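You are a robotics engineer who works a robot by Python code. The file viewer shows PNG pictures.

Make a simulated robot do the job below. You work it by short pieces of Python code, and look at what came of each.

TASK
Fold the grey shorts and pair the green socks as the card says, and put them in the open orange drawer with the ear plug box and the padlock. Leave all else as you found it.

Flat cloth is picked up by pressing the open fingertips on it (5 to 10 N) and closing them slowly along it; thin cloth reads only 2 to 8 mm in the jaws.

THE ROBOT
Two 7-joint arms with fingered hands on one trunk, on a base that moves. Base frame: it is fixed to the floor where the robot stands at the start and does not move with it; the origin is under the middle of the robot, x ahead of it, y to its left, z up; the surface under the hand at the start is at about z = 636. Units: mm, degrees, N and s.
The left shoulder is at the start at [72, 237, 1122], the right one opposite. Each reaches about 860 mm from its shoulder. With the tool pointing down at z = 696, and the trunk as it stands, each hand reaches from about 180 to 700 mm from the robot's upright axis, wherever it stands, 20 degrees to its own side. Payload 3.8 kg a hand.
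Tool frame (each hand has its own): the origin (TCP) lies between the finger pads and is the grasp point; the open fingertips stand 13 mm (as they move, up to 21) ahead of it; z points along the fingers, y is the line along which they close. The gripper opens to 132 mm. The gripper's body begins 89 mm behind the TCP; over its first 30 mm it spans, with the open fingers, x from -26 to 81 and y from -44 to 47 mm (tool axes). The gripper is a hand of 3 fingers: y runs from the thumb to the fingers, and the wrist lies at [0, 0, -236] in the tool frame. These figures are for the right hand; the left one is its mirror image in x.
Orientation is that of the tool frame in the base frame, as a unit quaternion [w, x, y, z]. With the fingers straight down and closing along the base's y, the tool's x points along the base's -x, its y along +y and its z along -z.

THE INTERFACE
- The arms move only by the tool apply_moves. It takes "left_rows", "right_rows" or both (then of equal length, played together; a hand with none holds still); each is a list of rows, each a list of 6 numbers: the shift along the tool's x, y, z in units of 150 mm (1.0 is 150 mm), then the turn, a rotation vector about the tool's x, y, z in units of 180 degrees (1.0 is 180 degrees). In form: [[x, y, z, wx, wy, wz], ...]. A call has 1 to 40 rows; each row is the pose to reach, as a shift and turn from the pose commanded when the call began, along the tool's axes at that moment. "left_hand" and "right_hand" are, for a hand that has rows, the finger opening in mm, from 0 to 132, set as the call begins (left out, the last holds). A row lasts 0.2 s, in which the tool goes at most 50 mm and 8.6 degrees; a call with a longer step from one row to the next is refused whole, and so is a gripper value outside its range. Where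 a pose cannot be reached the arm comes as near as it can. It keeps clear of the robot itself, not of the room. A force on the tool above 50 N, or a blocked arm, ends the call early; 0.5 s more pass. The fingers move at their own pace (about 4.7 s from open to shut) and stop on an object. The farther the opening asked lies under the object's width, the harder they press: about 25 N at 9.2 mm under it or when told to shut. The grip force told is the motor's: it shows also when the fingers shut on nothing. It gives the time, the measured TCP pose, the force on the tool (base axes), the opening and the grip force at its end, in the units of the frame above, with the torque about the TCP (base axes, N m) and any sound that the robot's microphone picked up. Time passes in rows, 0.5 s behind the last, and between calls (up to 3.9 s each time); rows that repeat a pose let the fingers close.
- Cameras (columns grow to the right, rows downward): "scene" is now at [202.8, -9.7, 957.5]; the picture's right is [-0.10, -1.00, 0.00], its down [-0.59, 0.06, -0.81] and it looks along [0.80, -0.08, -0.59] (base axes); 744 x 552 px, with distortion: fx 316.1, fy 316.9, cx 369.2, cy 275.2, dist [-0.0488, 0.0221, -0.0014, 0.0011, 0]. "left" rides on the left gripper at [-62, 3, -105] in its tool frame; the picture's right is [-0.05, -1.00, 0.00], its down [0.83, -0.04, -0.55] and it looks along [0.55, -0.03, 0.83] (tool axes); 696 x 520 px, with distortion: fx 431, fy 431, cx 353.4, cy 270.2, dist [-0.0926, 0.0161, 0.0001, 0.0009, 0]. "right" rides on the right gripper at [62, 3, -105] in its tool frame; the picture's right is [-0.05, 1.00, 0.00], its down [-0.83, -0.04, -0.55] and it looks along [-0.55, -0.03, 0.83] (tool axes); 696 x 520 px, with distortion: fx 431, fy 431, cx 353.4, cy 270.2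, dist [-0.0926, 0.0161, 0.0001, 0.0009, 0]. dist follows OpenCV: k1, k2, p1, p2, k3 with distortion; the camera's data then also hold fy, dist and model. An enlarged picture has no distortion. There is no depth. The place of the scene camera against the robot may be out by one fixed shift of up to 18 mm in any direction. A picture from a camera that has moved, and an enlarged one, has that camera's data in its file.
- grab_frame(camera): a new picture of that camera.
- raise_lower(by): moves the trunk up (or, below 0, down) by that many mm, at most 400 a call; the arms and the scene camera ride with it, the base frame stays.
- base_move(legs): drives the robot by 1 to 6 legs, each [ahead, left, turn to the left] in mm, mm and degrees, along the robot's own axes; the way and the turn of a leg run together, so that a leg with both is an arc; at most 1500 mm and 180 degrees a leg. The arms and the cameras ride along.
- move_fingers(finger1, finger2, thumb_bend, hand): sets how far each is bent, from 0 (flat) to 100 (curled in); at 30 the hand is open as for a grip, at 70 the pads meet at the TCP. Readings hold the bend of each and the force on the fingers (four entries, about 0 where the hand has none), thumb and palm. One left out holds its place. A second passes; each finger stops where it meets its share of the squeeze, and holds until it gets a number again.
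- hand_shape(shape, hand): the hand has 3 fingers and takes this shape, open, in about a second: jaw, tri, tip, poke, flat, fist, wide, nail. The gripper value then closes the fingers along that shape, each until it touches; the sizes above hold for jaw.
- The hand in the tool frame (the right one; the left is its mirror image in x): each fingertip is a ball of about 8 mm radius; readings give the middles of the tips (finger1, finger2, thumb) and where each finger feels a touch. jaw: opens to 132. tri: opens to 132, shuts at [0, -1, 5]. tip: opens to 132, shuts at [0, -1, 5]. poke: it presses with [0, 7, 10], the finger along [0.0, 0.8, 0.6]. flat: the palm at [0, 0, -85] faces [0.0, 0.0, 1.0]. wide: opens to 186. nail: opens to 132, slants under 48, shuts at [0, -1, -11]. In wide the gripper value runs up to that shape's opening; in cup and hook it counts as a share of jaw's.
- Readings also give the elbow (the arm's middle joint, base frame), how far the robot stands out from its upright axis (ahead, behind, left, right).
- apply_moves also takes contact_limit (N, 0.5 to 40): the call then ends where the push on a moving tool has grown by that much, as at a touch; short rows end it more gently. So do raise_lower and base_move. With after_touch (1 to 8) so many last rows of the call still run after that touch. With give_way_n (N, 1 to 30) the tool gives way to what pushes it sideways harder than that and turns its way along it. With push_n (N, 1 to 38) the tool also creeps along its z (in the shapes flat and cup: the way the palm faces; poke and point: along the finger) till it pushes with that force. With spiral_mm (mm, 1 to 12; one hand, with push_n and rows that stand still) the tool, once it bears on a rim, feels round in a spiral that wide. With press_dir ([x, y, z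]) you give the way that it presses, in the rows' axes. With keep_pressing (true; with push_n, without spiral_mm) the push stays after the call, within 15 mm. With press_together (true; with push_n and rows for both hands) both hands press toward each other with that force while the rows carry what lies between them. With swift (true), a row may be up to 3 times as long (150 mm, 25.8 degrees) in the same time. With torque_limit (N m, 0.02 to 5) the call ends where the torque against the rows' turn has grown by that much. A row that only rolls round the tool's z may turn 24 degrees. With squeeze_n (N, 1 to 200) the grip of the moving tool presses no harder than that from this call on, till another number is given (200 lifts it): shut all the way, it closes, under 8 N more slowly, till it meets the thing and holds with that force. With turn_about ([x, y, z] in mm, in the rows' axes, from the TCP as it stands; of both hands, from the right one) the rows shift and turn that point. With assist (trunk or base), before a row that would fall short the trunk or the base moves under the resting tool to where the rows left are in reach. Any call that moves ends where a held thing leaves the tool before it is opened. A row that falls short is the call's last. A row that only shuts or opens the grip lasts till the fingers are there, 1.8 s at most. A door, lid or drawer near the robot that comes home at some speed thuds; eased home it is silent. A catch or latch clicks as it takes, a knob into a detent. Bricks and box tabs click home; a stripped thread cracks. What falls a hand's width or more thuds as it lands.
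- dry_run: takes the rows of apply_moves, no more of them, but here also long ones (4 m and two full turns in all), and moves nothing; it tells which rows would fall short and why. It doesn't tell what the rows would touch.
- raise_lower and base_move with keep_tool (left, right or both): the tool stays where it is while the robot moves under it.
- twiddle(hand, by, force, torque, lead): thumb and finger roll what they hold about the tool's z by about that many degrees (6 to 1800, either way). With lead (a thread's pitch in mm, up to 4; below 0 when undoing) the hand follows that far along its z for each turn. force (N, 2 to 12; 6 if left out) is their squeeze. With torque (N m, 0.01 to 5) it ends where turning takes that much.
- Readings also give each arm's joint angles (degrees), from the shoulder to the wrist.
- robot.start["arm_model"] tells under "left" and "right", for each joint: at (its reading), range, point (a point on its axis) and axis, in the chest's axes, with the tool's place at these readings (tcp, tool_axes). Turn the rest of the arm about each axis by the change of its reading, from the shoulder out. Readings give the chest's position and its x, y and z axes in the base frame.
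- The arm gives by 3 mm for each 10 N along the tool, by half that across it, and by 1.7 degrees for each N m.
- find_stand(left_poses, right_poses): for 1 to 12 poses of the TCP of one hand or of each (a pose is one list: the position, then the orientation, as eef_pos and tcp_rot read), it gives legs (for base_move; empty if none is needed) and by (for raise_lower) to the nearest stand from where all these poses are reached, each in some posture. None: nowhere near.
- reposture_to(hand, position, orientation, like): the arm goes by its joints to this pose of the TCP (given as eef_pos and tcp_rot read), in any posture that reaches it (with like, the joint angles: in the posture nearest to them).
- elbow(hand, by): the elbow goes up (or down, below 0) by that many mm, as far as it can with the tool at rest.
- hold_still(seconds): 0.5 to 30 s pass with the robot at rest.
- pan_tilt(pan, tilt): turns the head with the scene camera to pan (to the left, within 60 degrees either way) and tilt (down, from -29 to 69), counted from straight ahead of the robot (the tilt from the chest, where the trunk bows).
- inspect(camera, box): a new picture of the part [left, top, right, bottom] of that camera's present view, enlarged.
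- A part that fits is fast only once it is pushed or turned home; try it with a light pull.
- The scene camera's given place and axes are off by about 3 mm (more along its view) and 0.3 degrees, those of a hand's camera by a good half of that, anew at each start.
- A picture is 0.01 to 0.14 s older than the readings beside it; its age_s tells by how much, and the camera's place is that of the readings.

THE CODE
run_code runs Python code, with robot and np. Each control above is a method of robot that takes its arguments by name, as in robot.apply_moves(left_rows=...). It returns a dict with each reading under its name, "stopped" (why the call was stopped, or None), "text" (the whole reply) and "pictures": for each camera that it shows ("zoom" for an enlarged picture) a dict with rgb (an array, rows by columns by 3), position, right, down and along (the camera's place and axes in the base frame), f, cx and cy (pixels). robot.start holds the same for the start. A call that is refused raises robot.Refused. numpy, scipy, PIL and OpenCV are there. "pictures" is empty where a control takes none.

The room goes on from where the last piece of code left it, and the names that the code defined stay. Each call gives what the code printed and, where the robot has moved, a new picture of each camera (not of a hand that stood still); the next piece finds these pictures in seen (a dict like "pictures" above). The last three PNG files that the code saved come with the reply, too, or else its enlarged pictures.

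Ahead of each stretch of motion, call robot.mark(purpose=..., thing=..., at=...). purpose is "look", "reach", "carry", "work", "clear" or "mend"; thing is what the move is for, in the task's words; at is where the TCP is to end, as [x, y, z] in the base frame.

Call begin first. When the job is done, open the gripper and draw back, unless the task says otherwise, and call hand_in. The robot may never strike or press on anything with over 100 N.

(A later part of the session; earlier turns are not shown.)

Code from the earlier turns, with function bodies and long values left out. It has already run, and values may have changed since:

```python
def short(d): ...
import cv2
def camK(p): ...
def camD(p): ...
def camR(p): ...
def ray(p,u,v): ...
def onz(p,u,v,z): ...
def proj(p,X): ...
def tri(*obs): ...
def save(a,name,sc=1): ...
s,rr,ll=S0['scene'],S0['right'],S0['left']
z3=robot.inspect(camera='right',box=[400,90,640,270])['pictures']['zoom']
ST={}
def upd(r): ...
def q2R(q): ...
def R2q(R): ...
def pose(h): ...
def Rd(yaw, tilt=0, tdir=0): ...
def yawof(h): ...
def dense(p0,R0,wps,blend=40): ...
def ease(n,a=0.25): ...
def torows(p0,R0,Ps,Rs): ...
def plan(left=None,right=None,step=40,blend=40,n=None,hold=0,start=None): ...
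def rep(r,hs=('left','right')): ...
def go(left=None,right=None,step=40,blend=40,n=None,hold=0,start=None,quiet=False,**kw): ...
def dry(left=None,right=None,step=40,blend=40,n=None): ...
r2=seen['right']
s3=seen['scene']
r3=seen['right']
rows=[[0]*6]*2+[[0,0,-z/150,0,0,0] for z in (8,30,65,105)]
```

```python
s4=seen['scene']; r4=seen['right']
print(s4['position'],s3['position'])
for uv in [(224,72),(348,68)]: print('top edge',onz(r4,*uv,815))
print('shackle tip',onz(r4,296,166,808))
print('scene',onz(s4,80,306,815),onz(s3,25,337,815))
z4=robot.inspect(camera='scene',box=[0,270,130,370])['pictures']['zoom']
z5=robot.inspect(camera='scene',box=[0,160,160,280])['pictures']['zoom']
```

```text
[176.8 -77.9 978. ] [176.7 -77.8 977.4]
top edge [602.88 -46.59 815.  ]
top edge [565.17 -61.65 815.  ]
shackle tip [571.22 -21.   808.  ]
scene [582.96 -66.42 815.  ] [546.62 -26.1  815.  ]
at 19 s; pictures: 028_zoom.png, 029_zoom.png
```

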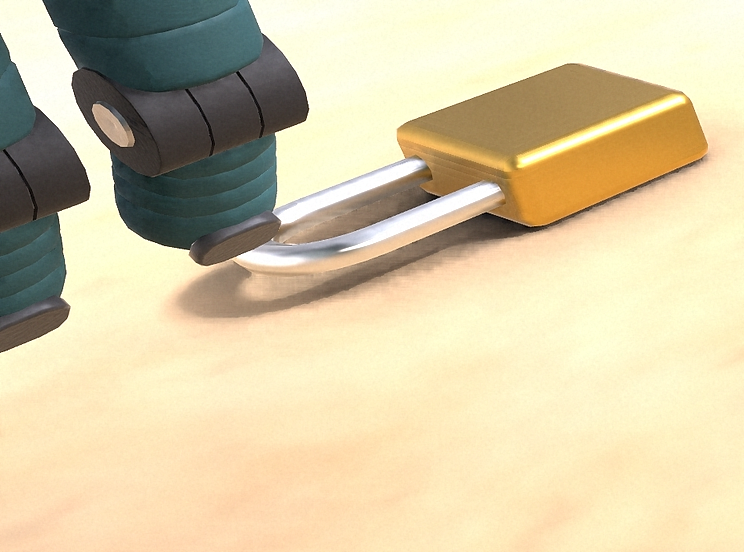

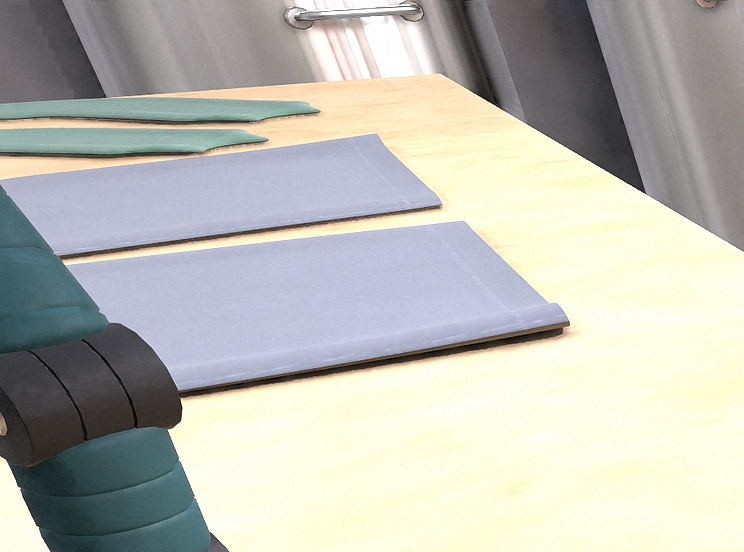

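```python
print(tri((z4,399,128),(r4,224,72)),tri((z4,514,163),(r4,347,67)),tri((z4,238,258),(r4,296,163)))
for uv in [(399,128),(514,163),(690,95),(572,63)]: print(onz(z4,*uv,817))
for uv in [(530,226),(708,153)]: print(onz(z4,*uv,802))
```

```text
(array([599.55, -56.71, 826.76]), [7.1, 7.1]) (array([565.62, -70.18, 826.27]), [6.7, 6.7]) (array([571.13, -33.68, 821.92]), [5.7, 5.7])
[621.23 -62.79 817.  ]
[586.5  -76.75 817.  ]
[ 597.01 -106.4   817.  ]
[633.68 -91.86 817.  ]
[590.12 -75.17 802.  ]
[ 600.58 -106.02  802.  ]
at 19 s; pictures: none, as the robot has not moved
```

```python
g=robot.grab_frame(camera='scene'); s5=g['pictures']['scene']; print(g.get('t'))
r5=robot.grab_frame(camera='right')['pictures']['right']
z6=robot.inspect(camera='scene',box=[0,270,130,370])['pictures']['zoom']
print(np.abs(z6['rgb'].astype(int)-z4['rgb']).mean())
save(s5['rgb'],'a.png');save(r5['rgb'],'b.png');save(z6['rgb'],'c.png')
```

```text
None
1.7176372331307466
at 19 s; pictures: a.png, b.png, c.png
```

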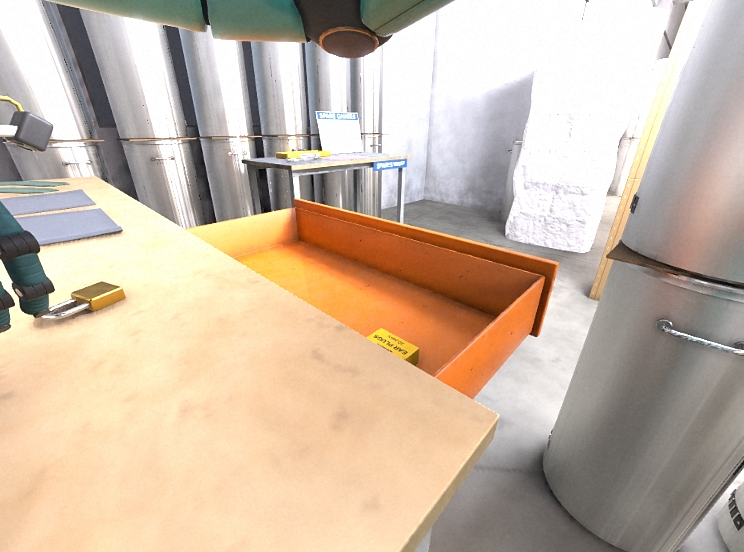

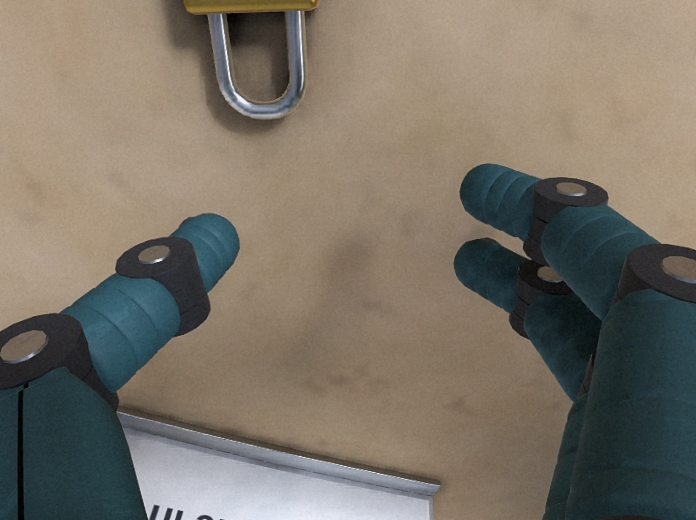

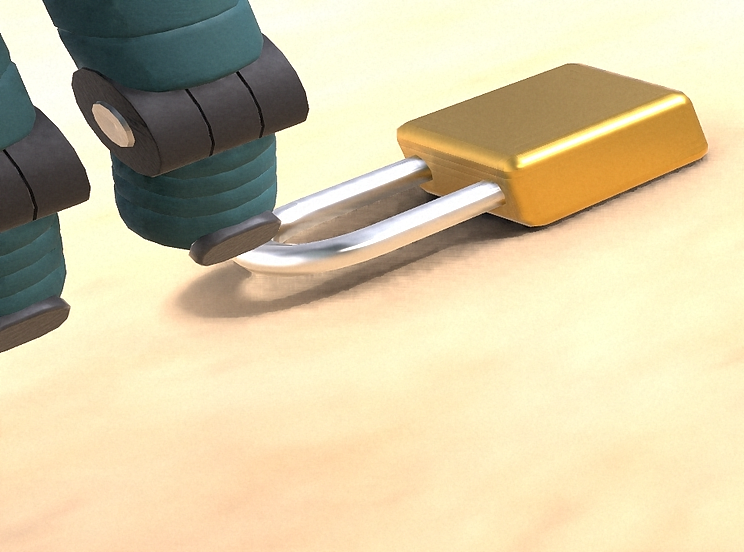

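```python
print(tri((z6,399,128),(r5,186,11)),tri((z6,514,163),(r5,318,7)),tri((z6,238,258),(r5,266,116)))
print(onz(r5,186,11,815),onz(r5,318,7,815))
```

```text
(array([616.83, -61.94, 818.76]), [1.0, 1.0]) (array([579.51, -76.01, 819.79]), [0.8, 0.8]) (array([586.09, -37.24, 813.8 ]), [0.3, 0.3])
[618.11 -60.34 815.  ] [579.83 -75.   815.  ]
at 19 s; pictures: none, as the robot has not moved
```

```python
robot.mark(purpose='reach',thing='padlock',at=[605,-84,817])
r=go(right=[([600,-79,852],Rd(201.5)),([605,-84,836],Rd(201.5))],step=30,blend=12)
r6=seen_r=r['pictures']['right']
print(proj(r6,[[605,-84,817]]))
```

```text
t 20.0 stopped None
right [605.2, -84.6, 835.8] yaw -158.4 F [-0.2, 0.4, -0.2] w 61.6 gf 0.1 ff [0.1, 0.0, 0.1, 0.1, 0.0, 0.0] 
   tips [[12.1, 38.8, 4.9], [-11.3, 38.9, 5.4], [-0.4, -39.6, 4.0]] J [96.4, 34.5, -63.3, 64.2, -101.5, 91.5, 27.0] elb [388.0, -289.1, 1070.8]
  > right joints allow a turn about the tool's z of: [150.0, -200.0]
Traceback (most recent call last):
  File "code18", line 4, in <module>
    r6=seen_r=r['pictures']['right']
              ~~~~~~~~~~~~~^^^^^^^^^
KeyError: 'right'
at 20 s; pictures: scene, right
```

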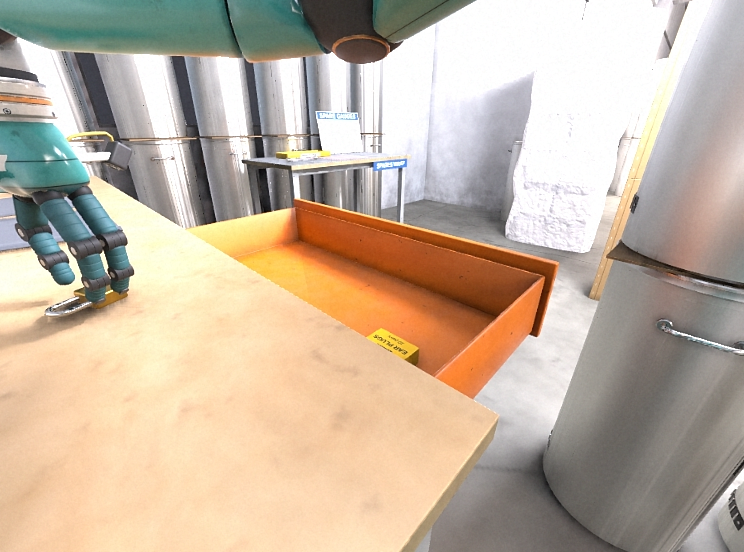

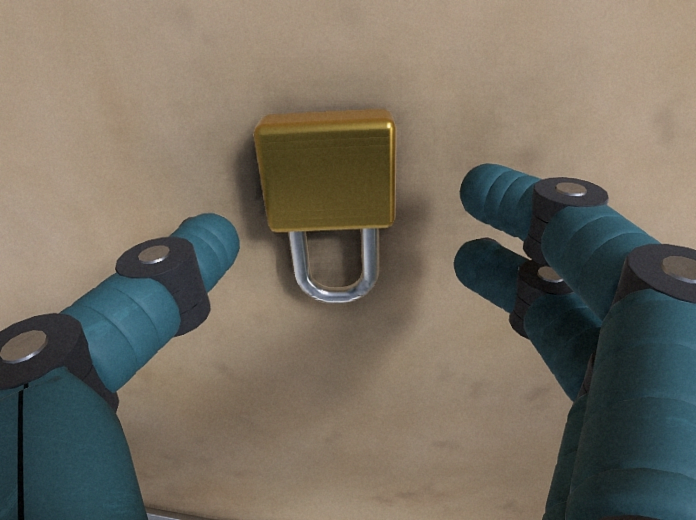

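```python
r6=seen['right']
cs=np.array([onz(r6,*uv,818) for uv in [(255,126),(396,121),(396,228),(270,232)]]); print(cs,cs.mean(0))
print(tri((r6,270,232),(r5,186,11)),tri((r6,396,228),(r5,318,7)))
c=cs.mean(0)
p0,R0=pose('right')
Ps=[np.array([c[0],c[1],z]) for z in (830,824,819,815,811,807)]
Ps.append(Ps[-1]+[0,0,2.0])
rows=torows(p0,R0,Ps,[R0]*len(Ps))
r=upd(robot.apply_moves(right_rows=rows,contact_limit=2.5,after_touch=1)); rep(r,['right'])
```

```text
[[ 641.3  -102.93  818.  ]
 [ 603.73 -116.84  818.  ]
 [ 591.08  -84.89  818.  ]
 [ 629.53  -70.52  818.  ]] [616.41 -93.8  818.  ]
(array([628.51, -55.04, 789.  ]), [2.3, 2.3]) (array([582.39, -72.84, 790.75]), [1.3, 1.3])
t 22.6 stopped None
right [617.0, -93.9, 820.0] yaw -158.4 F [0.0, 0.0, -0.1] w 62.1 gf 0.1 ff [0.0, 0.0, 0.0, 0.0, 0.0, 0.1] 
   tips [[12.1, 38.8, 4.9], [-11.3, 38.9, 5.4], [-0.4, -39.6, 4.0]] J [95.7, 33.4, -63.9, 59.8, -102.1, 89.5, 23.6] elb [388.0, -285.1, 1064.9]
  > right joints allow a turn about the tool's z of: [150.0, -190.0]
  > a touch in row 5; it went on from row 7
at 23 s; pictures: scene, right
```

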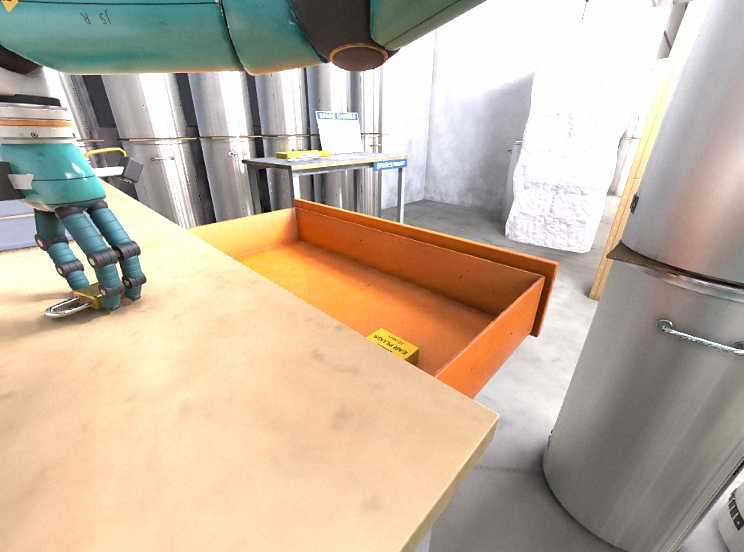

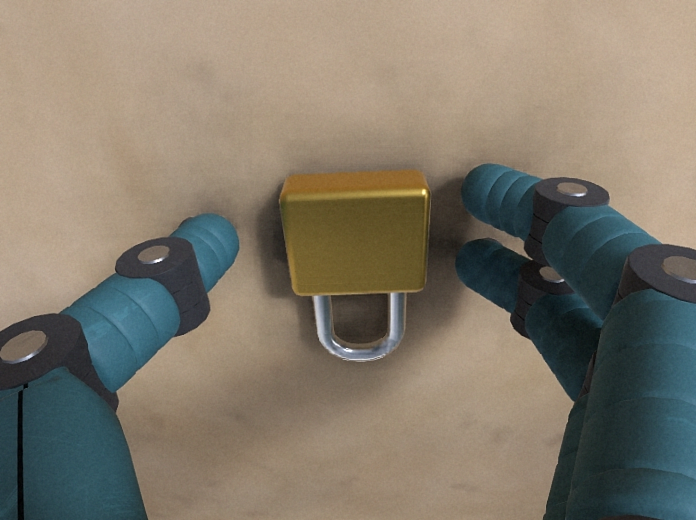

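```python
r=upd(robot.apply_moves(right_rows=[[0]*6]*2,right_hand=20,squeeze_n=18)); rep(r,['right'])
if ST['right_gripper_force']>8 and ST['right_width']>28:
    robot.mark(purpose='carry',thing='padlock',at=[450,-530,655])
    r=go(right=[([612,-105,875],Rd(201)),([480,-440,875],Rd(185)),([450,-530,790],Rd(180)),([450,-530,668],Rd(180))],step=42)
```

```text
t 24.1 stopped None
right [616.5, -93.1, 819.2] yaw -158.4 F [0.3, -0.1, -0.3] w 36.9 gf 17.5 ff [7.8, 8.2, 0.0, 0.0, 16.2, 0.0] 
   tips [[12.2, 26.0, 5.3], [-12.5, 27.1, 4.9], [0.1, -24.7, 3.0]] J [95.7, 33.4, -63.9, 59.9, -102.2, 89.5, 23.7] elb [387.0, -284.9, 1064.9]
  > right joints allow a turn about the tool's z of: [150.0, -190.0]
t 28.5 stopped None
right [450.5, -531.7, 669.0] yaw -179.8 F [-0.1, 0.1, -1.6] w 36.9 gf 17.9 ff [7.9, 8.1, 0.0, 0.0, 15.8, 0.1] 
   tips [[12.2, 26.0, 5.3], [-12.5, 27.1, 4.9], [0.1, -24.7, 3.0]] J [52.7, 81.1, -60.0, 76.0, -89.8, 58.5, 7.0] elb [193.1, -531.9, 1059.9]
  > right joints allow a turn about the tool's z of: [160.0, -180.0]
at 29 s; pictures: scene, right
```

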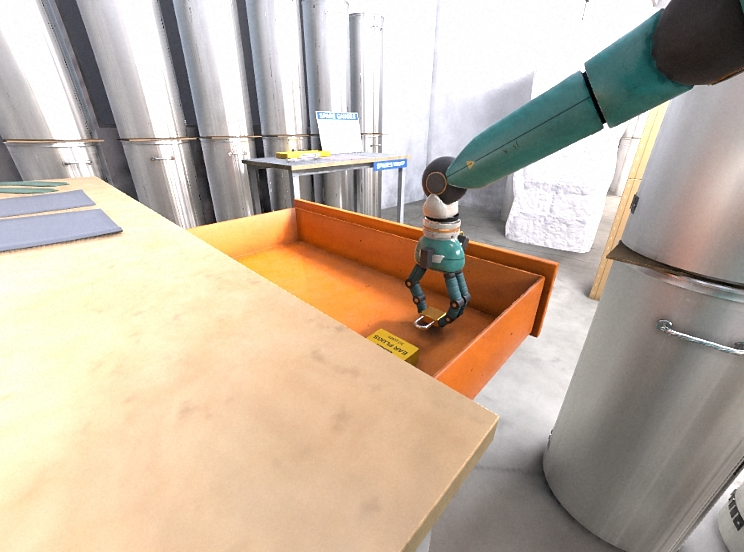

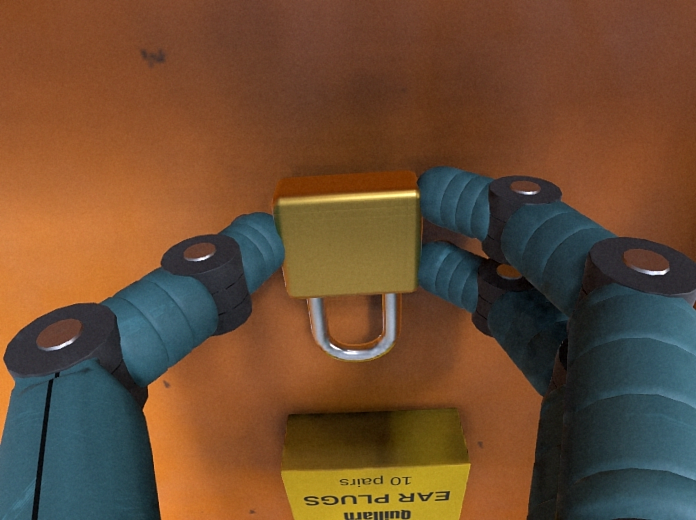

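```python
r=go(right=[([450,-531,645],)],step=7,contact_limit=3)
if r['stopped'] and ST['right_eef_pos'][2]<664:
    robot.mark(purpose='clear',thing='padlock',at=[310,-170,1050])
    rows=[[0]*6]*2+[[0,0,-z/150,0,0,0] for z in (8,30,65,105)]
    r=upd(robot.apply_moves(right_rows=rows,right_hand=62))
    r=go(right=[([440,-500,880],Rd(190)),([310,-170,1050],Rd(270))],step=46,blend=70,right_hand=80)
```

```text
t 30.0 stopped stopped in row 5 (right hand): the force on the tool changed by as much as was asked; the commanded pose now lies on the row's line, as far along as the tool got
right [450.6, -531.0, 655.7] yaw -179.8 F [0.0, -0.1, -1.4] w 36.9 gf 18.0 ff [7.8, 9.2, 0.0, 0.0, 17.1, 0.0] 
   tips [[12.2, 26.0, 5.3], [-12.5, 27.1, 4.9], [-0.1, -26.7, 2.6]] J [52.3, 79.3, -60.2, 74.1, -90.3, 57.7, 6.5] elb [196.3, -529.0, 1050.0]
  > right joints allow a turn about the tool's z of: [160.0, -170.0]
  > stopped in row 5 (right hand): the force on the tool changed by as much as was asked; the commanded pose now lies on the row's line, as far along as the tool got
t 36.4 stopped None
right [312.8, -169.7, 1051.1] yaw -90.2 F [-0.2, 0.2, -0.6] w 78.0 gf 0.1 ff [0.1, 0.1, 0.1, 0.1, 0.0, 0.0] 
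   tips [[12.6, 47.0, 4.9], [-11.8, 48.0, 4.6], [0.4, -49.2, 3.7]] J [106.8, 72.8, -45.7, 134.4, -60.1, 104.0, 2.4] elb [298.0, -454.9, 1203.0]
  > right joints allow a turn about the tool's z of: [180.0, -180.0]
at 36 s; pictures: scene, right
```

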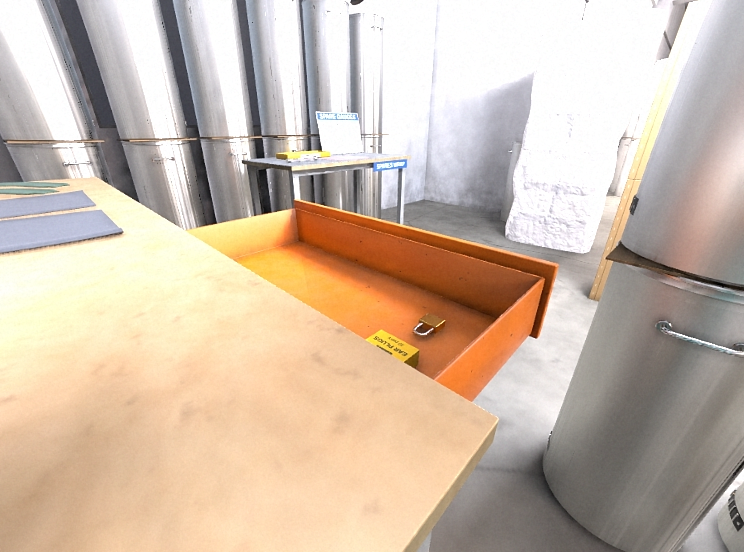

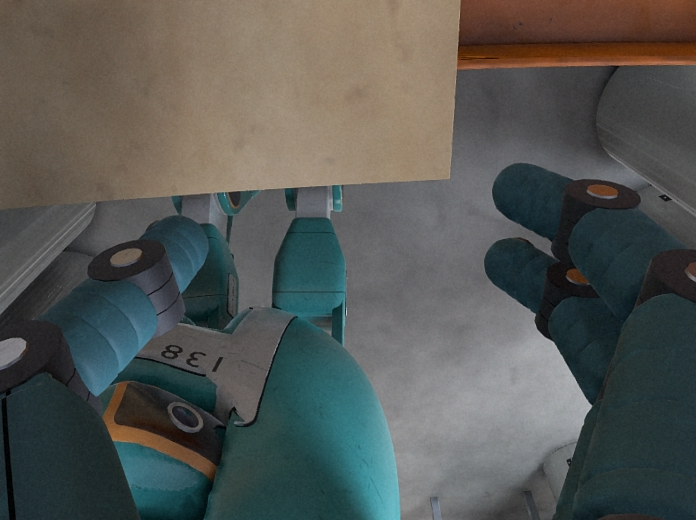

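```python
def ortho(p,x0,x1,y0,y1,z,res,grid=None):
    # top view: +x to the right, +y up
    xs=np.arange(x0,x1,res); ys=np.arange(y1,y0,-res); X,Y=np.meshgrid(xs,ys)
    P=np.c_[X.ravel(),Y.ravel(),np.full(X.size,z)]; Xc=(P-p['position'])@camR(p).T
    ok=Xc[:,2]>1; zc=np.where(ok,Xc[:,2],1); a=Xc[:,0]/zc; b=Xc[:,1]/zc; r2=a*a+b*b; ok&=r2<3
    k1,k2,p1,p2,k3=camD(p); f=1+k1*r2+k2*r2*r2; K=camK(p)
    u=K[0,0]*(a*f+2*p1*a*b+p2*(r2+2*a*a))+K[0,2]; v=K[1,1]*(b*f+p1*(r2+2*b*b)+2*p2*a*b)+K[1,2]
    u[~ok]=-10
    im=cv2.remap(np.ascontiguousarray(p['rgb']),u.reshape(X.shape).astype(np.float32),v.reshape(X.shape).astype(np.float32),cv2.INTER_LINEAR)
    if grid: im=gridon(im,x0,x1,y0,y1,res,grid)
    return im
def gridon(im,x0,x1,y0,y1,res,grid):
    im=np.ascontiguousarray(im); ov=im.copy()
    for x in np.arange(np.ceil(x0/grid)*grid,x1,grid):
        c=int(round((x-x0)/res)); cv2.line(ov,(c,0),(c,im.shape[0]),(255,0,0),1)
    for y in np.arange(np.ceil(y0/grid)*grid,y1,grid):
        c=int(round((y1-y)/res)); cv2.line(ov,(0,c),(im.shape[1],c),(255,0,0),1)
    im=cv2.addWeighted(im,.7,ov,.3,0)
    for x in np.arange(np.ceil(x0/grid)*grid,x1,grid): cv2.putText(im,str(int(x)),(int((x-x0)/res)+2,12),0,.38,(255,0,255),1)
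    for y in np.arange(np.ceil(y0/grid)*grid,y1,grid): cv2.putText(im,str(int(y)),(2,int((y1-y)/res)-2),0,.38,(255,0,255),1)
    return im
s7=seen['scene']; r7=seen['right']; l7=robot.grab_frame(camera='left')['pictures']['left']
save(ortho(r7,-3000,1000,-2000,2000,0,5,500),'a.png'); save(ortho(l7,-3000,1000,-2000,2000,0,5,500),'b.png'); save(ortho(s7,-1000,4000,-4500,500,0,6,500),'c.png')
print(ST['stands out'],ST['robot x, y, heading'])
```

```text
[400.0, 280.0, 500.0, 520.0] [3.7, -3.0, 0.1]
at 36 s; pictures: a.png, b.png, c.png
```

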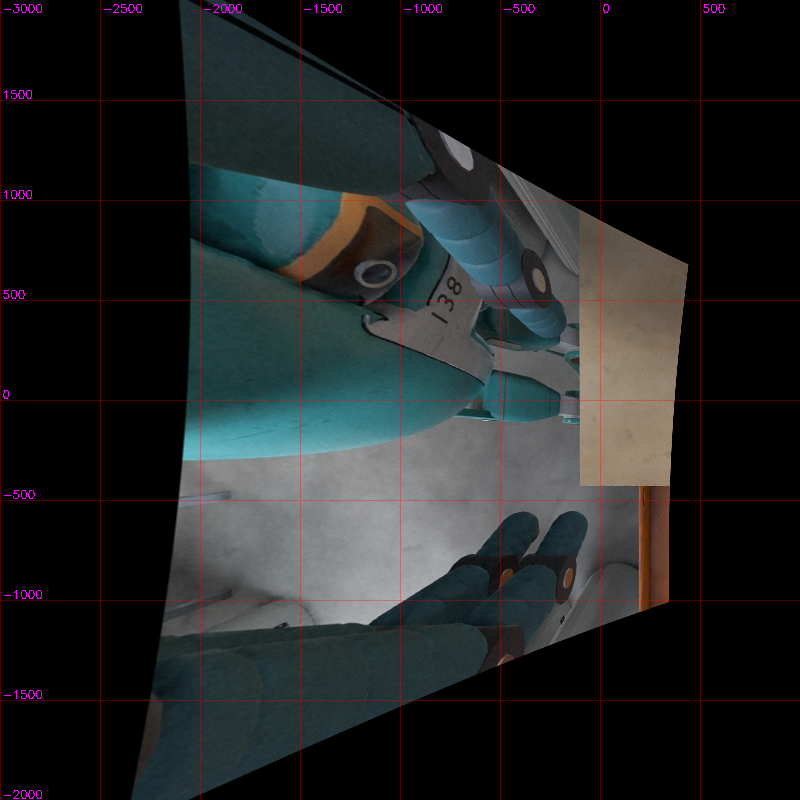

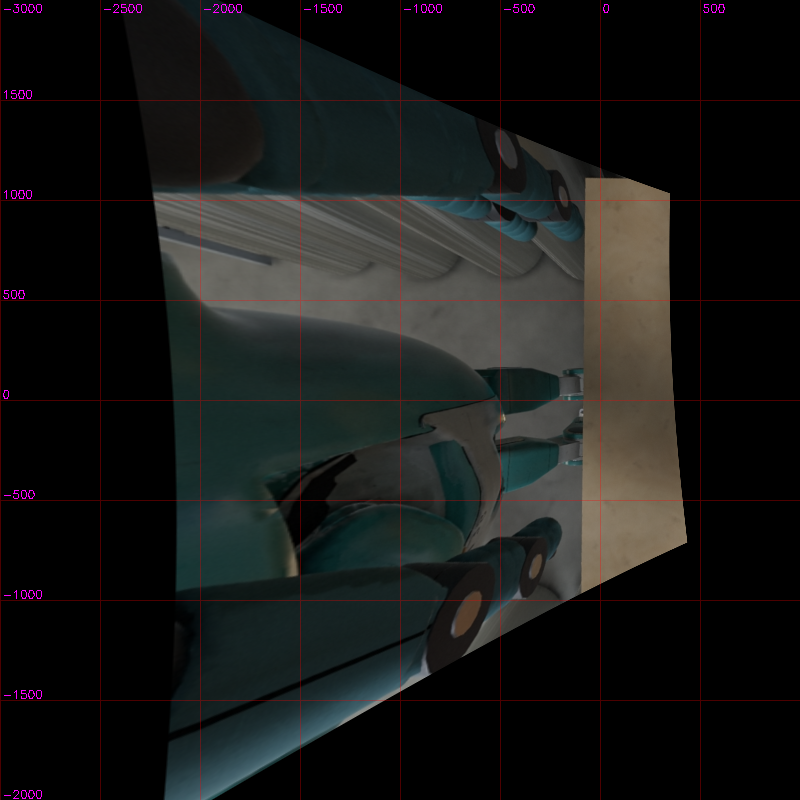

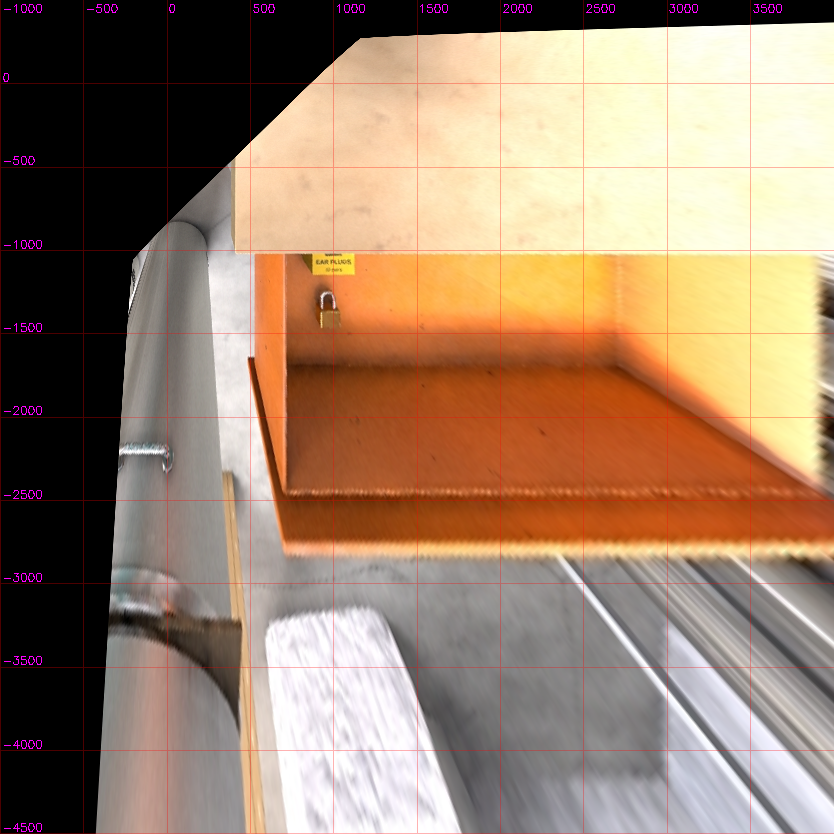

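```python
def basepose(): return np.array(ST['robot x, y, heading'],float)
def twist(p0,p1):
    th=np.radians(p1[2]-p0[2]); a=np.radians(p0[2]); d=np.array([[np.cos(a),np.sin(a)],[-np.sin(a),np.cos(a)]])@(np.array(p1[:2],float)-p0[:2])
    if abs(th)>1e-4:
        V=np.array([[np.sin(th),-(1-np.cos(th))],[1-np.cos(th),np.sin(th)]])/th; d=np.linalg.solve(V,d)
    return [float(d[0]),float(d[1]),float(p1[2]-p0[2])]
def drive(pts,**kw):
    p=basepose(); legs=[]
    for q in pts:
        q=np.array(q,float); q[2]=p[2]+(q[2]-p[2]+180)%360-180; legs.append(twist(p,q)); p=q
    print('legs',np.round(legs,1)); r=upd(robot.base_move(legs=legs,**kw)); print('base',ST['robot x, y, heading'],'out',ST['stands out']); rep(r); return r
robot.mark(purpose='reach',thing='grey shorts',at=[-900,-460,1050])
r=upd(robot.pan_tilt(pan=0,tilt=22))
r=drive([(-400,-20,0),(-750,-150,-90)])
```

```text
legs [[-403.7  -16.6   -0.1]
 [-172.8 -377.   -90. ]]
base [-763.5, -143.7, -91.4] out [400.0, 280.0, 490.0, 530.0]
t 44.3 stopped None
left [-633.6, -455.2, 1089.6] yaw -1.5 F [0.0, -0.2, 0.1] w 131.8 gf 0.0 ff [0.0, 0.0, 0.0, 0.1, 0.1, 0.0] 
   tips [[-12.3, 73.9, 5.2], [12.5, 73.8, 4.2], [0.2, -75.0, 3.7]] J [117.4, 68.3, -50.0, 129.2, -55.5, 104.1, 5.3] elb [-348.1, -463.8, 1236.9]
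right [-943.3, -450.3, 1050.9] yaw 178.4 F [-0.2, 0.1, -0.3] w 78.0 gf 0.1 ff [0.0, 0.0, 0.1, 0.1, 0.0, 0.0] 
   tips [[12.6, 47.0, 4.9], [-11.8, 48.0, 4.6], [0.4, -49.2, 3.7]] J [106.7, 72.9, -45.6, 134.4, -60.1, 103.9, 2.3] elb [-1228.1, -428.0, 1203.0]
  > cut short: leg 2
at 44 s; pictures: scene, right, left
```

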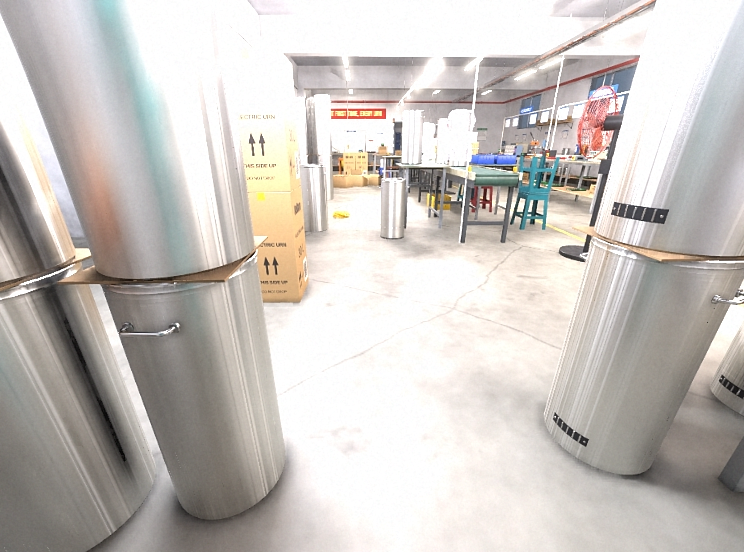

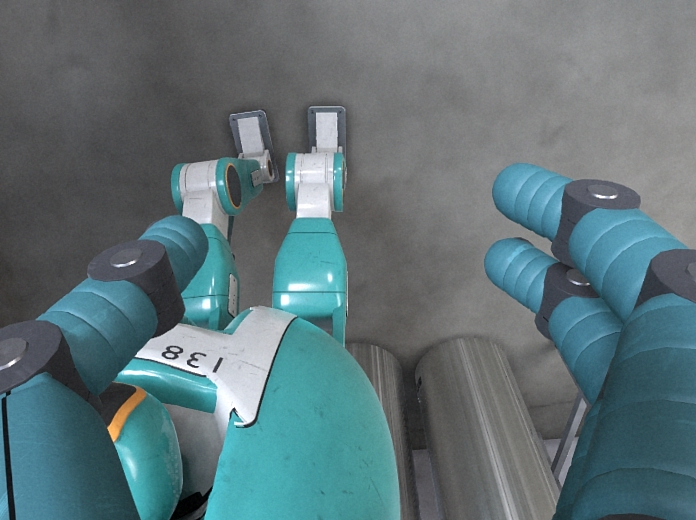

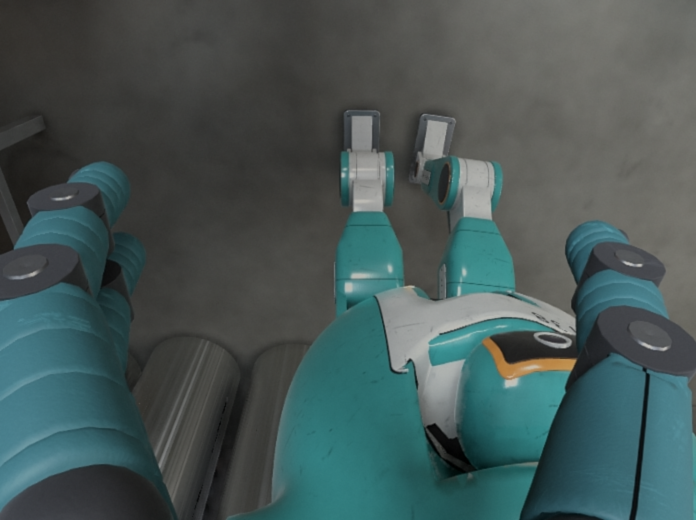

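```python
print(r['text'][-400:])
s8=seen['scene']
save(ortho(s8,-2500,1000,-4000,-500,0,4,250),'a.png')
for n,uv in dict(Lbase=(286,455),Lb2=(270,495),Lb3=(215,519),Lb4=(178,497),Rbase=(545,420),Rb2=(570,458),Rb3=(625,474),Rb4=(652,468),carton=(305,302),carton2=(263,302),carton3=(309,285),drum3=(156,470)).items(): print(n,onz(s8,*uv,0))
for n,uv in dict(cardboardL=(266,237),cbL2=(222,282),cbL3=(62,281),cbR=(588,232),cbR2=(662,261)).items(): print(n,onz(s8,*uv,770),onz(s8,*uv,800))
```

```text
[106.7, 72.9, -45.6, 134.4, -60.1, 103.9, 2.3]
right_elbow: [-1228.1, -428.0, 1203.0]
trunk travel left (down, up): [-419.0, 63.0]
robot x, y, heading: [-763.5, -143.7, -91.4]
stands out: [400.0, 280.0, 490.0, 530.0]
chest position: [-765.8, -167.9, 1121.0]
chest axes: [[-0.0236, -0.9326, -0.3603], [0.9997, -0.0253, 0.0002], [-0.0093, -0.3601, 0.9329]]
head pan, tilt: [-0.1, 22.0]
cut short: leg 2
Lbase [ -500.05 -1130.29     0.  ]
Lb2 [-479.82 -991.32    0.  ]
Lb3 [-338.   -924.58    0.  ]
Lb4 [-197.15 -989.     -0.  ]
Rbase [-1487.62 -1253.68    -0.  ]
Rb2 [-1485.19 -1087.51    -0.  ]
Rb3 [-1630.34 -1024.72     0.  ]
Rb4 [-1736.83 -1042.75     0.  ]
carton [ -378.64 -2314.78     0.  ]
carton2 [  -86.1 -2320.7     0. ]
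carton3 [ -362.84 -2606.29     0.  ]
drum3 [  -76.17 -1078.7      0.  ]
cardboardL [ -520.03 -1165.22   770.  ] [ -554.68 -1052.89   800.  ]
cbL2 [-525.21 -864.71  770.  ] [-559.15 -793.93  800.  ]
cbL3 [-231.1  -875.05  770.  ] [-305.7  -802.84  800.  ]
cbR [-1412.88 -1197.62   770.  ] [-1324.1  -1080.81   800.  ]
cbR2 [-1404.18  -950.92   770.  ] [-1316.6   -868.22   800.  ]
at 44 s; pictures: a.png
```

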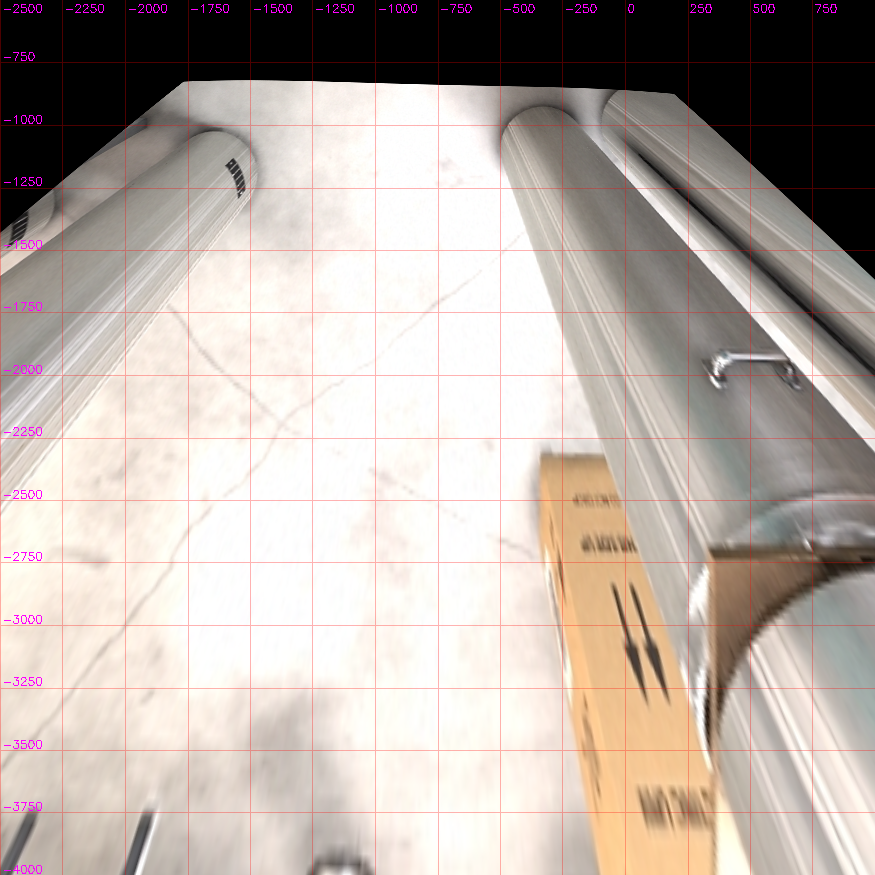

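```python
robot.mark(purpose='reach',thing='grey shorts',at=[-740,-1950,1050])
r=drive([(-1050,-500,0)])
r=upd(robot.pan_tilt(pan=-55,tilt=22))
```

```text
legs [[  61.2 -505.8   91.4]]
base [-1048.4, -491.2, 0.1] out [400.0, 280.0, 500.0, 520.0]
t 49.3 stopped None
left [-739.4, -354.5, 1089.9] yaw 90.5 F [0.3, 0.0, 0.0] w 131.8 gf 0.0 ff [0.0, 0.1, 0.0, 0.0, 0.0, 0.1] 
   tips [[-12.3, 73.9, 5.2], [12.5, 73.8, 4.2], [0.2, -75.0, 3.7]] J [117.4, 68.3, -50.0, 129.2, -55.5, 104.0, 5.3] elb [-739.0, -69.2, 1237.0]
right [-734.6, -664.2, 1051.1] yaw -89.9 F [-0.2, -0.2, -0.1] w 78.0 gf 0.2 ff [0.1, 0.0, 0.0, 0.0, 0.0, 0.1] 
   tips [[12.6, 47.0, 4.9], [-11.8, 48.0, 4.6], [0.4, -49.2, 3.7]] J [106.8, 72.9, -45.7, 134.3, -60.1, 104.0, 2.3] elb [-748.0, -950.1, 1203.2]
  > cut short: leg 1
at 51 s; pictures: scene, right, left
```

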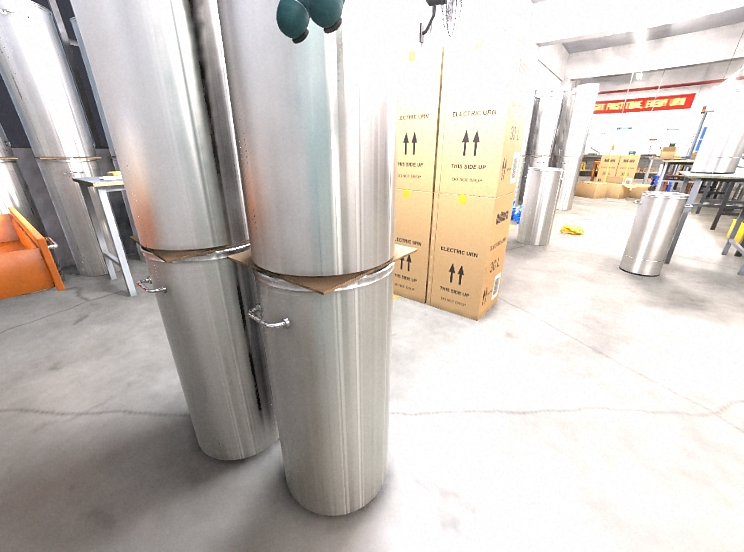

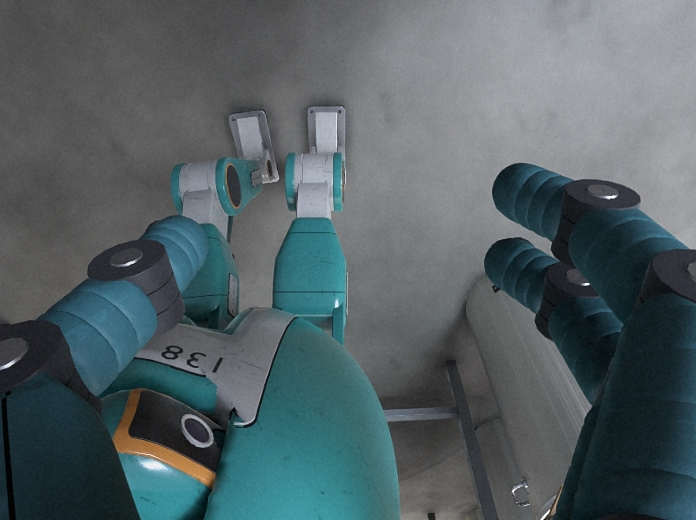

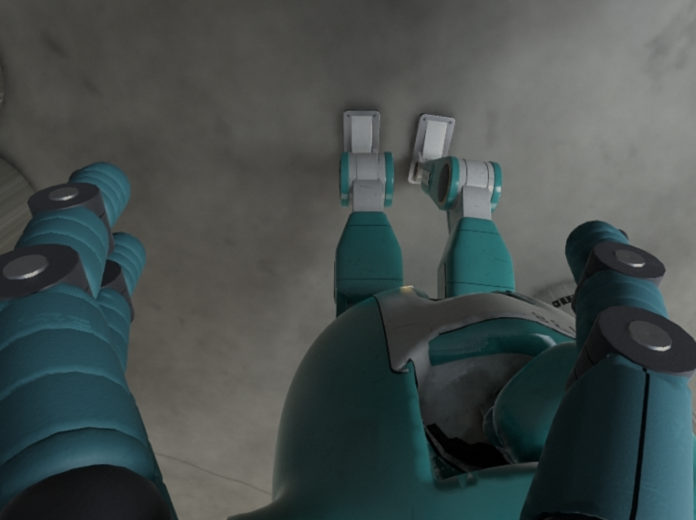

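```python
s9=seen['scene']; r9=seen['right']
for n,uv in dict(a=(384,485),b=(360,509),c=(330,515),d=(290,495),carton=(476,320),carton2=(492,305)).items(): print(n,onz(s9,*uv,0))
print(tri((s9,320,294),(s8,222,282)),tri((s9,420,248),(s8,266,237)),tri((s9,228,257),(s8,62,281)))
for uv in [(466,310),(480,280)]: print(onz(r9,*uv,0))
```

```text
a [ -498.51 -1129.21     0.  ]
b [ -486.27 -1025.38     0.  ]
c [-428.9  -957.33    0.  ]
d [-291.5  -920.36    0.  ]
carton [ -328.88 -2324.73     0.  ]
carton2 [ -338.12 -2588.83     0.  ]
(array([-500.36, -915.74,  749.66]), [1.3, 1.3]) (array([ -479.42, -1295.2 ,   737.27]), [2.0, 2.0]) (array([-190.71, -914.15,  753.81]), [0.0, 0.0])
[-1636.32 -1014.21     0.  ]
[-1510.37 -1048.73     0.  ]
at 51 s; pictures: none, as the robot has not moved
```

```python
r=drive([(-1048,-1790,0)])
r=upd(robot.pan_tilt(pan=5,tilt=22))
```

```text
legs [[   -0.7 -1298.6    -0.1]]
base [-1067.0, -1805.1, -2.0] out [400.0, 280.0, 490.0, 530.0]
t 62.4 stopped None
left [-752.1, -1678.1, 1089.7] yaw 88.2 F [0.2, -0.3, 0.2] w 131.8 gf 0.1 ff [0.0, 0.1, 0.0, 0.1, 0.0, 0.0] 
   tips [[-12.3, 73.9, 5.2], [12.5, 73.8, 4.2], [0.2, -75.0, 3.7]] J [117.4, 68.3, -50.0, 129.2, -55.5, 104.1, 5.3] elb [-741.1, -1392.0, 1237.2]
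right [-759.3, -1987.7, 1051.0] yaw -92.1 F [0.0, 0.1, -0.3] w 78.0 gf 0.1 ff [0.1, 0.0, 0.0, 0.0, 0.0, 0.0] 
   tips [[12.6, 47.0, 4.9], [-11.8, 48.0, 4.6], [0.4, -49.2, 3.7]] J [106.7, 72.9, -45.7, 134.3, -60.1, 104.0, 2.3] elb [-783.9, -2271.8, 1203.0]
at 64 s; pictures: scene, right, left
```

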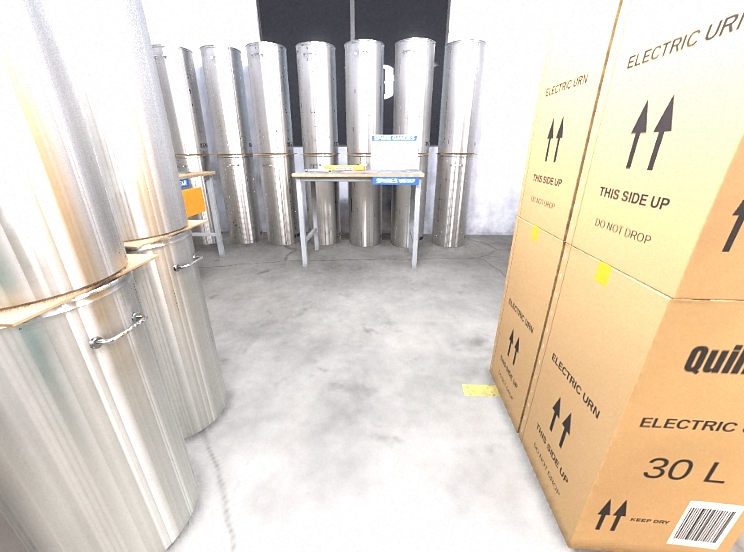

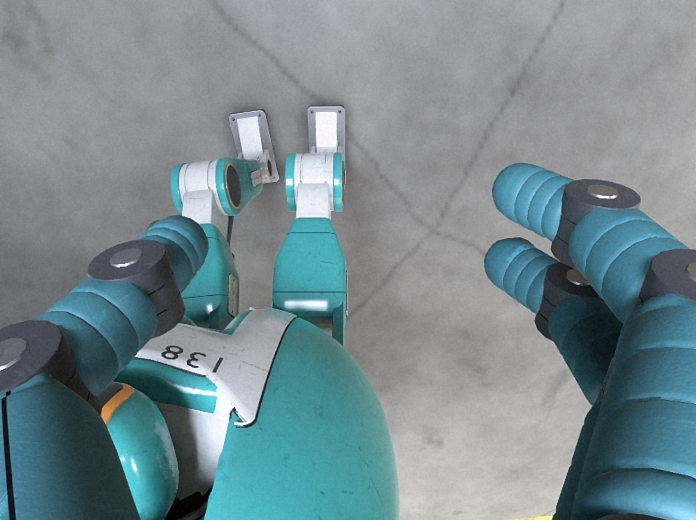

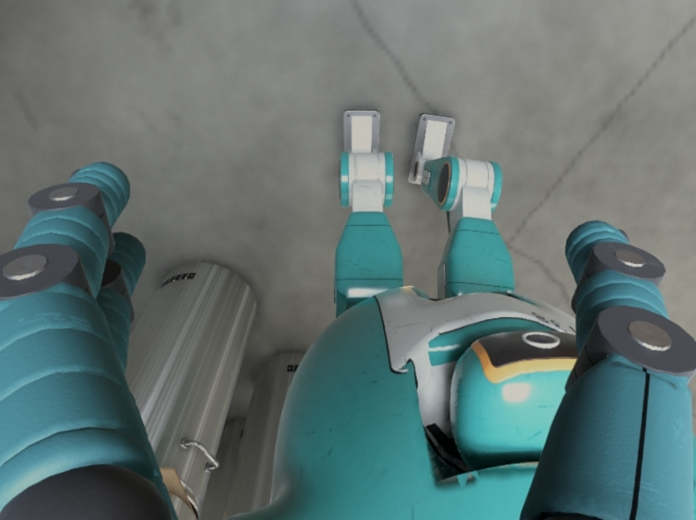

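```python
s10=seen['scene']
save(ortho(s10,-1000,3500,-3200,600,0,5,250),'a.png')
for n,uv in dict(d1=(197,500),d2=(226,400),c1=(570,547),c2=(490,372),t1=(305,267),t2=(414,268),leg=(222,256),dr=(283,246),dr2=(243,245)).items(): print(n,onz(s10,*uv,0))
print(onz(s10,160,256,745),onz(s10,208,220,745),onz(s10,135,314,650))
z=robot.inspect(camera='scene',box=[150,130,330,290])
```

```text
d1 [ -273.1  -1244.53     0.  ]
d2 [  136.65 -1138.44    -0.  ]
c1 [ -333.76 -2315.3      0.  ]
c2 [  386.19 -2313.07     0.  ]
t1 [ 1748.75 -1085.92     0.  ]
t2 [ 1776.89 -2055.81     0.  ]
leg [2010.07 -181.1     0.  ]
dr [2377.46 -687.46   -0.  ]
dr2 [2393.48 -229.88    0.  ]
[ -161.27 -1250.73   745.  ] [  249.04 -1149.25   745.  ] [ -281.72 -1251.09   650.  ]
at 64 s; pictures: a.png
```

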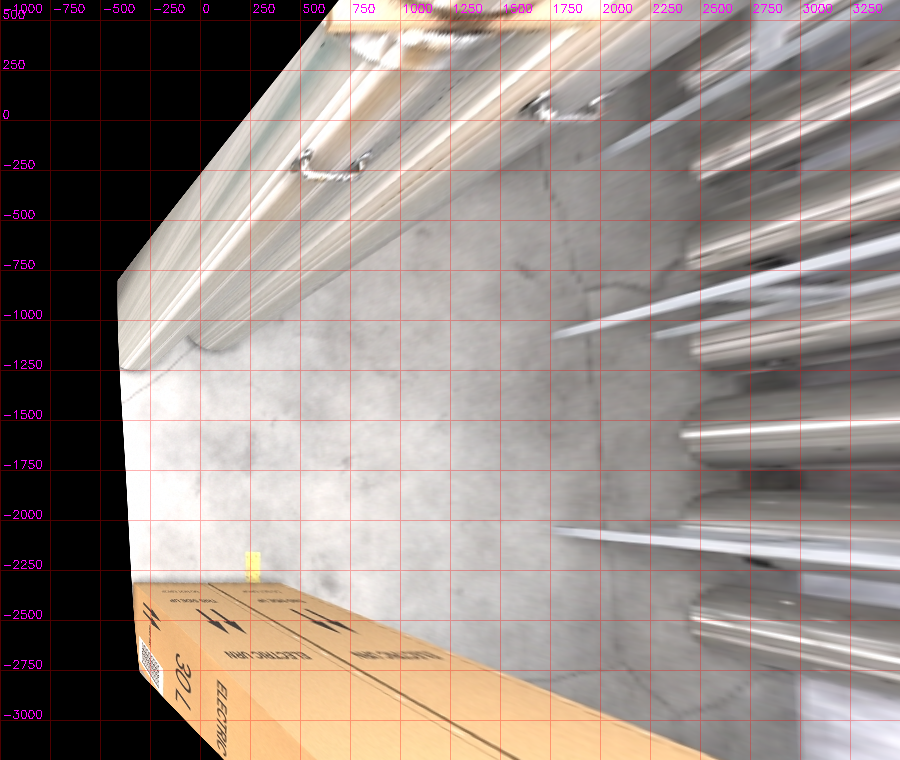

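```python
robot.mark(purpose='reach',thing='grey shorts',at=[1480,-990,1050])
r=drive([(-930,-1860,90)])
if not r['stopped']:
    r=drive([(560,-1860,90),(1330,-1320,90)])
    r=upd(robot.pan_tilt(pan=0,tilt=30))
```

```text
legs [[  67.3 -150.4   92. ]]
base [-930.5, -1860.5, 93.0] out [400.0, 280.0, 500.0, 520.0]
t 68.4 stopped None
left [-1085.0, -1554.4, 1089.5] yaw -177.0 F [-0.2, 0.1, 0.1] w 131.8 gf 0.1 ff [0.0, 0.1, 0.1, 0.0, 0.0, 0.1] 
   tips [[-12.3, 73.9, 5.2], [12.5, 73.8, 4.2], [0.2, -75.0, 3.7]] J [117.4, 68.4, -50.0, 129.2, -55.5, 104.0, 5.3] elb [-1370.1, -1567.1, 1236.9]
right [-775.6, -1535.7, 1051.1] yaw 2.6 F [-0.2, -0.2, 0.0] w 78.0 gf 0.1 ff [0.0, 0.0, 0.1, 0.0, 0.0, 0.0] 
   tips [[12.6, 47.0, 4.9], [-11.8, 48.0, 4.6], [0.4, -49.2, 3.7]] J [106.8, 72.9, -45.7, 134.3, -60.1, 104.0, 2.3] elb [-489.9, -1536.1, 1203.0]
legs [[  -38.5 -1490.2    -3. ]
 [  540.   -770.      0. ]]
base [1395.5, -1314.2, 89.9] out [400.0, 280.0, 490.0, 530.0]
t 88.7 stopped None
left [1254.0, -1006.3, 1089.8] yaw 179.8 F [0.0, 0.3, -0.1] w 131.8 gf 0.1 ff [0.0, 0.0, 0.0, 0.0, 0.0, 0.0] 
   tips [[-12.3, 73.9, 5.2], [12.5, 73.8, 4.2], [0.2, -75.0, 3.7]] J [117.4, 68.3, -50.0, 129.2, -55.5, 104.1, 5.3] elb [967.9, -1003.9, 1237.2]
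right [1563.6, -1003.9, 1051.2] yaw -0.4 F [0.1, -0.1, 0.1] w 78.0 gf 0.0 ff [0.0, 0.0, 0.0, 0.0, 0.1, 0.0] 
   tips [[12.6, 47.0, 4.9], [-11.8, 48.0, 4.6], [0.4, -49.2, 3.7]] J [106.7, 72.9, -45.6, 134.3, -60.1, 104.0, 2.3] elb [1848.9, -1020.0, 1203.1]
at 90 s; pictures: scene, right, left
```

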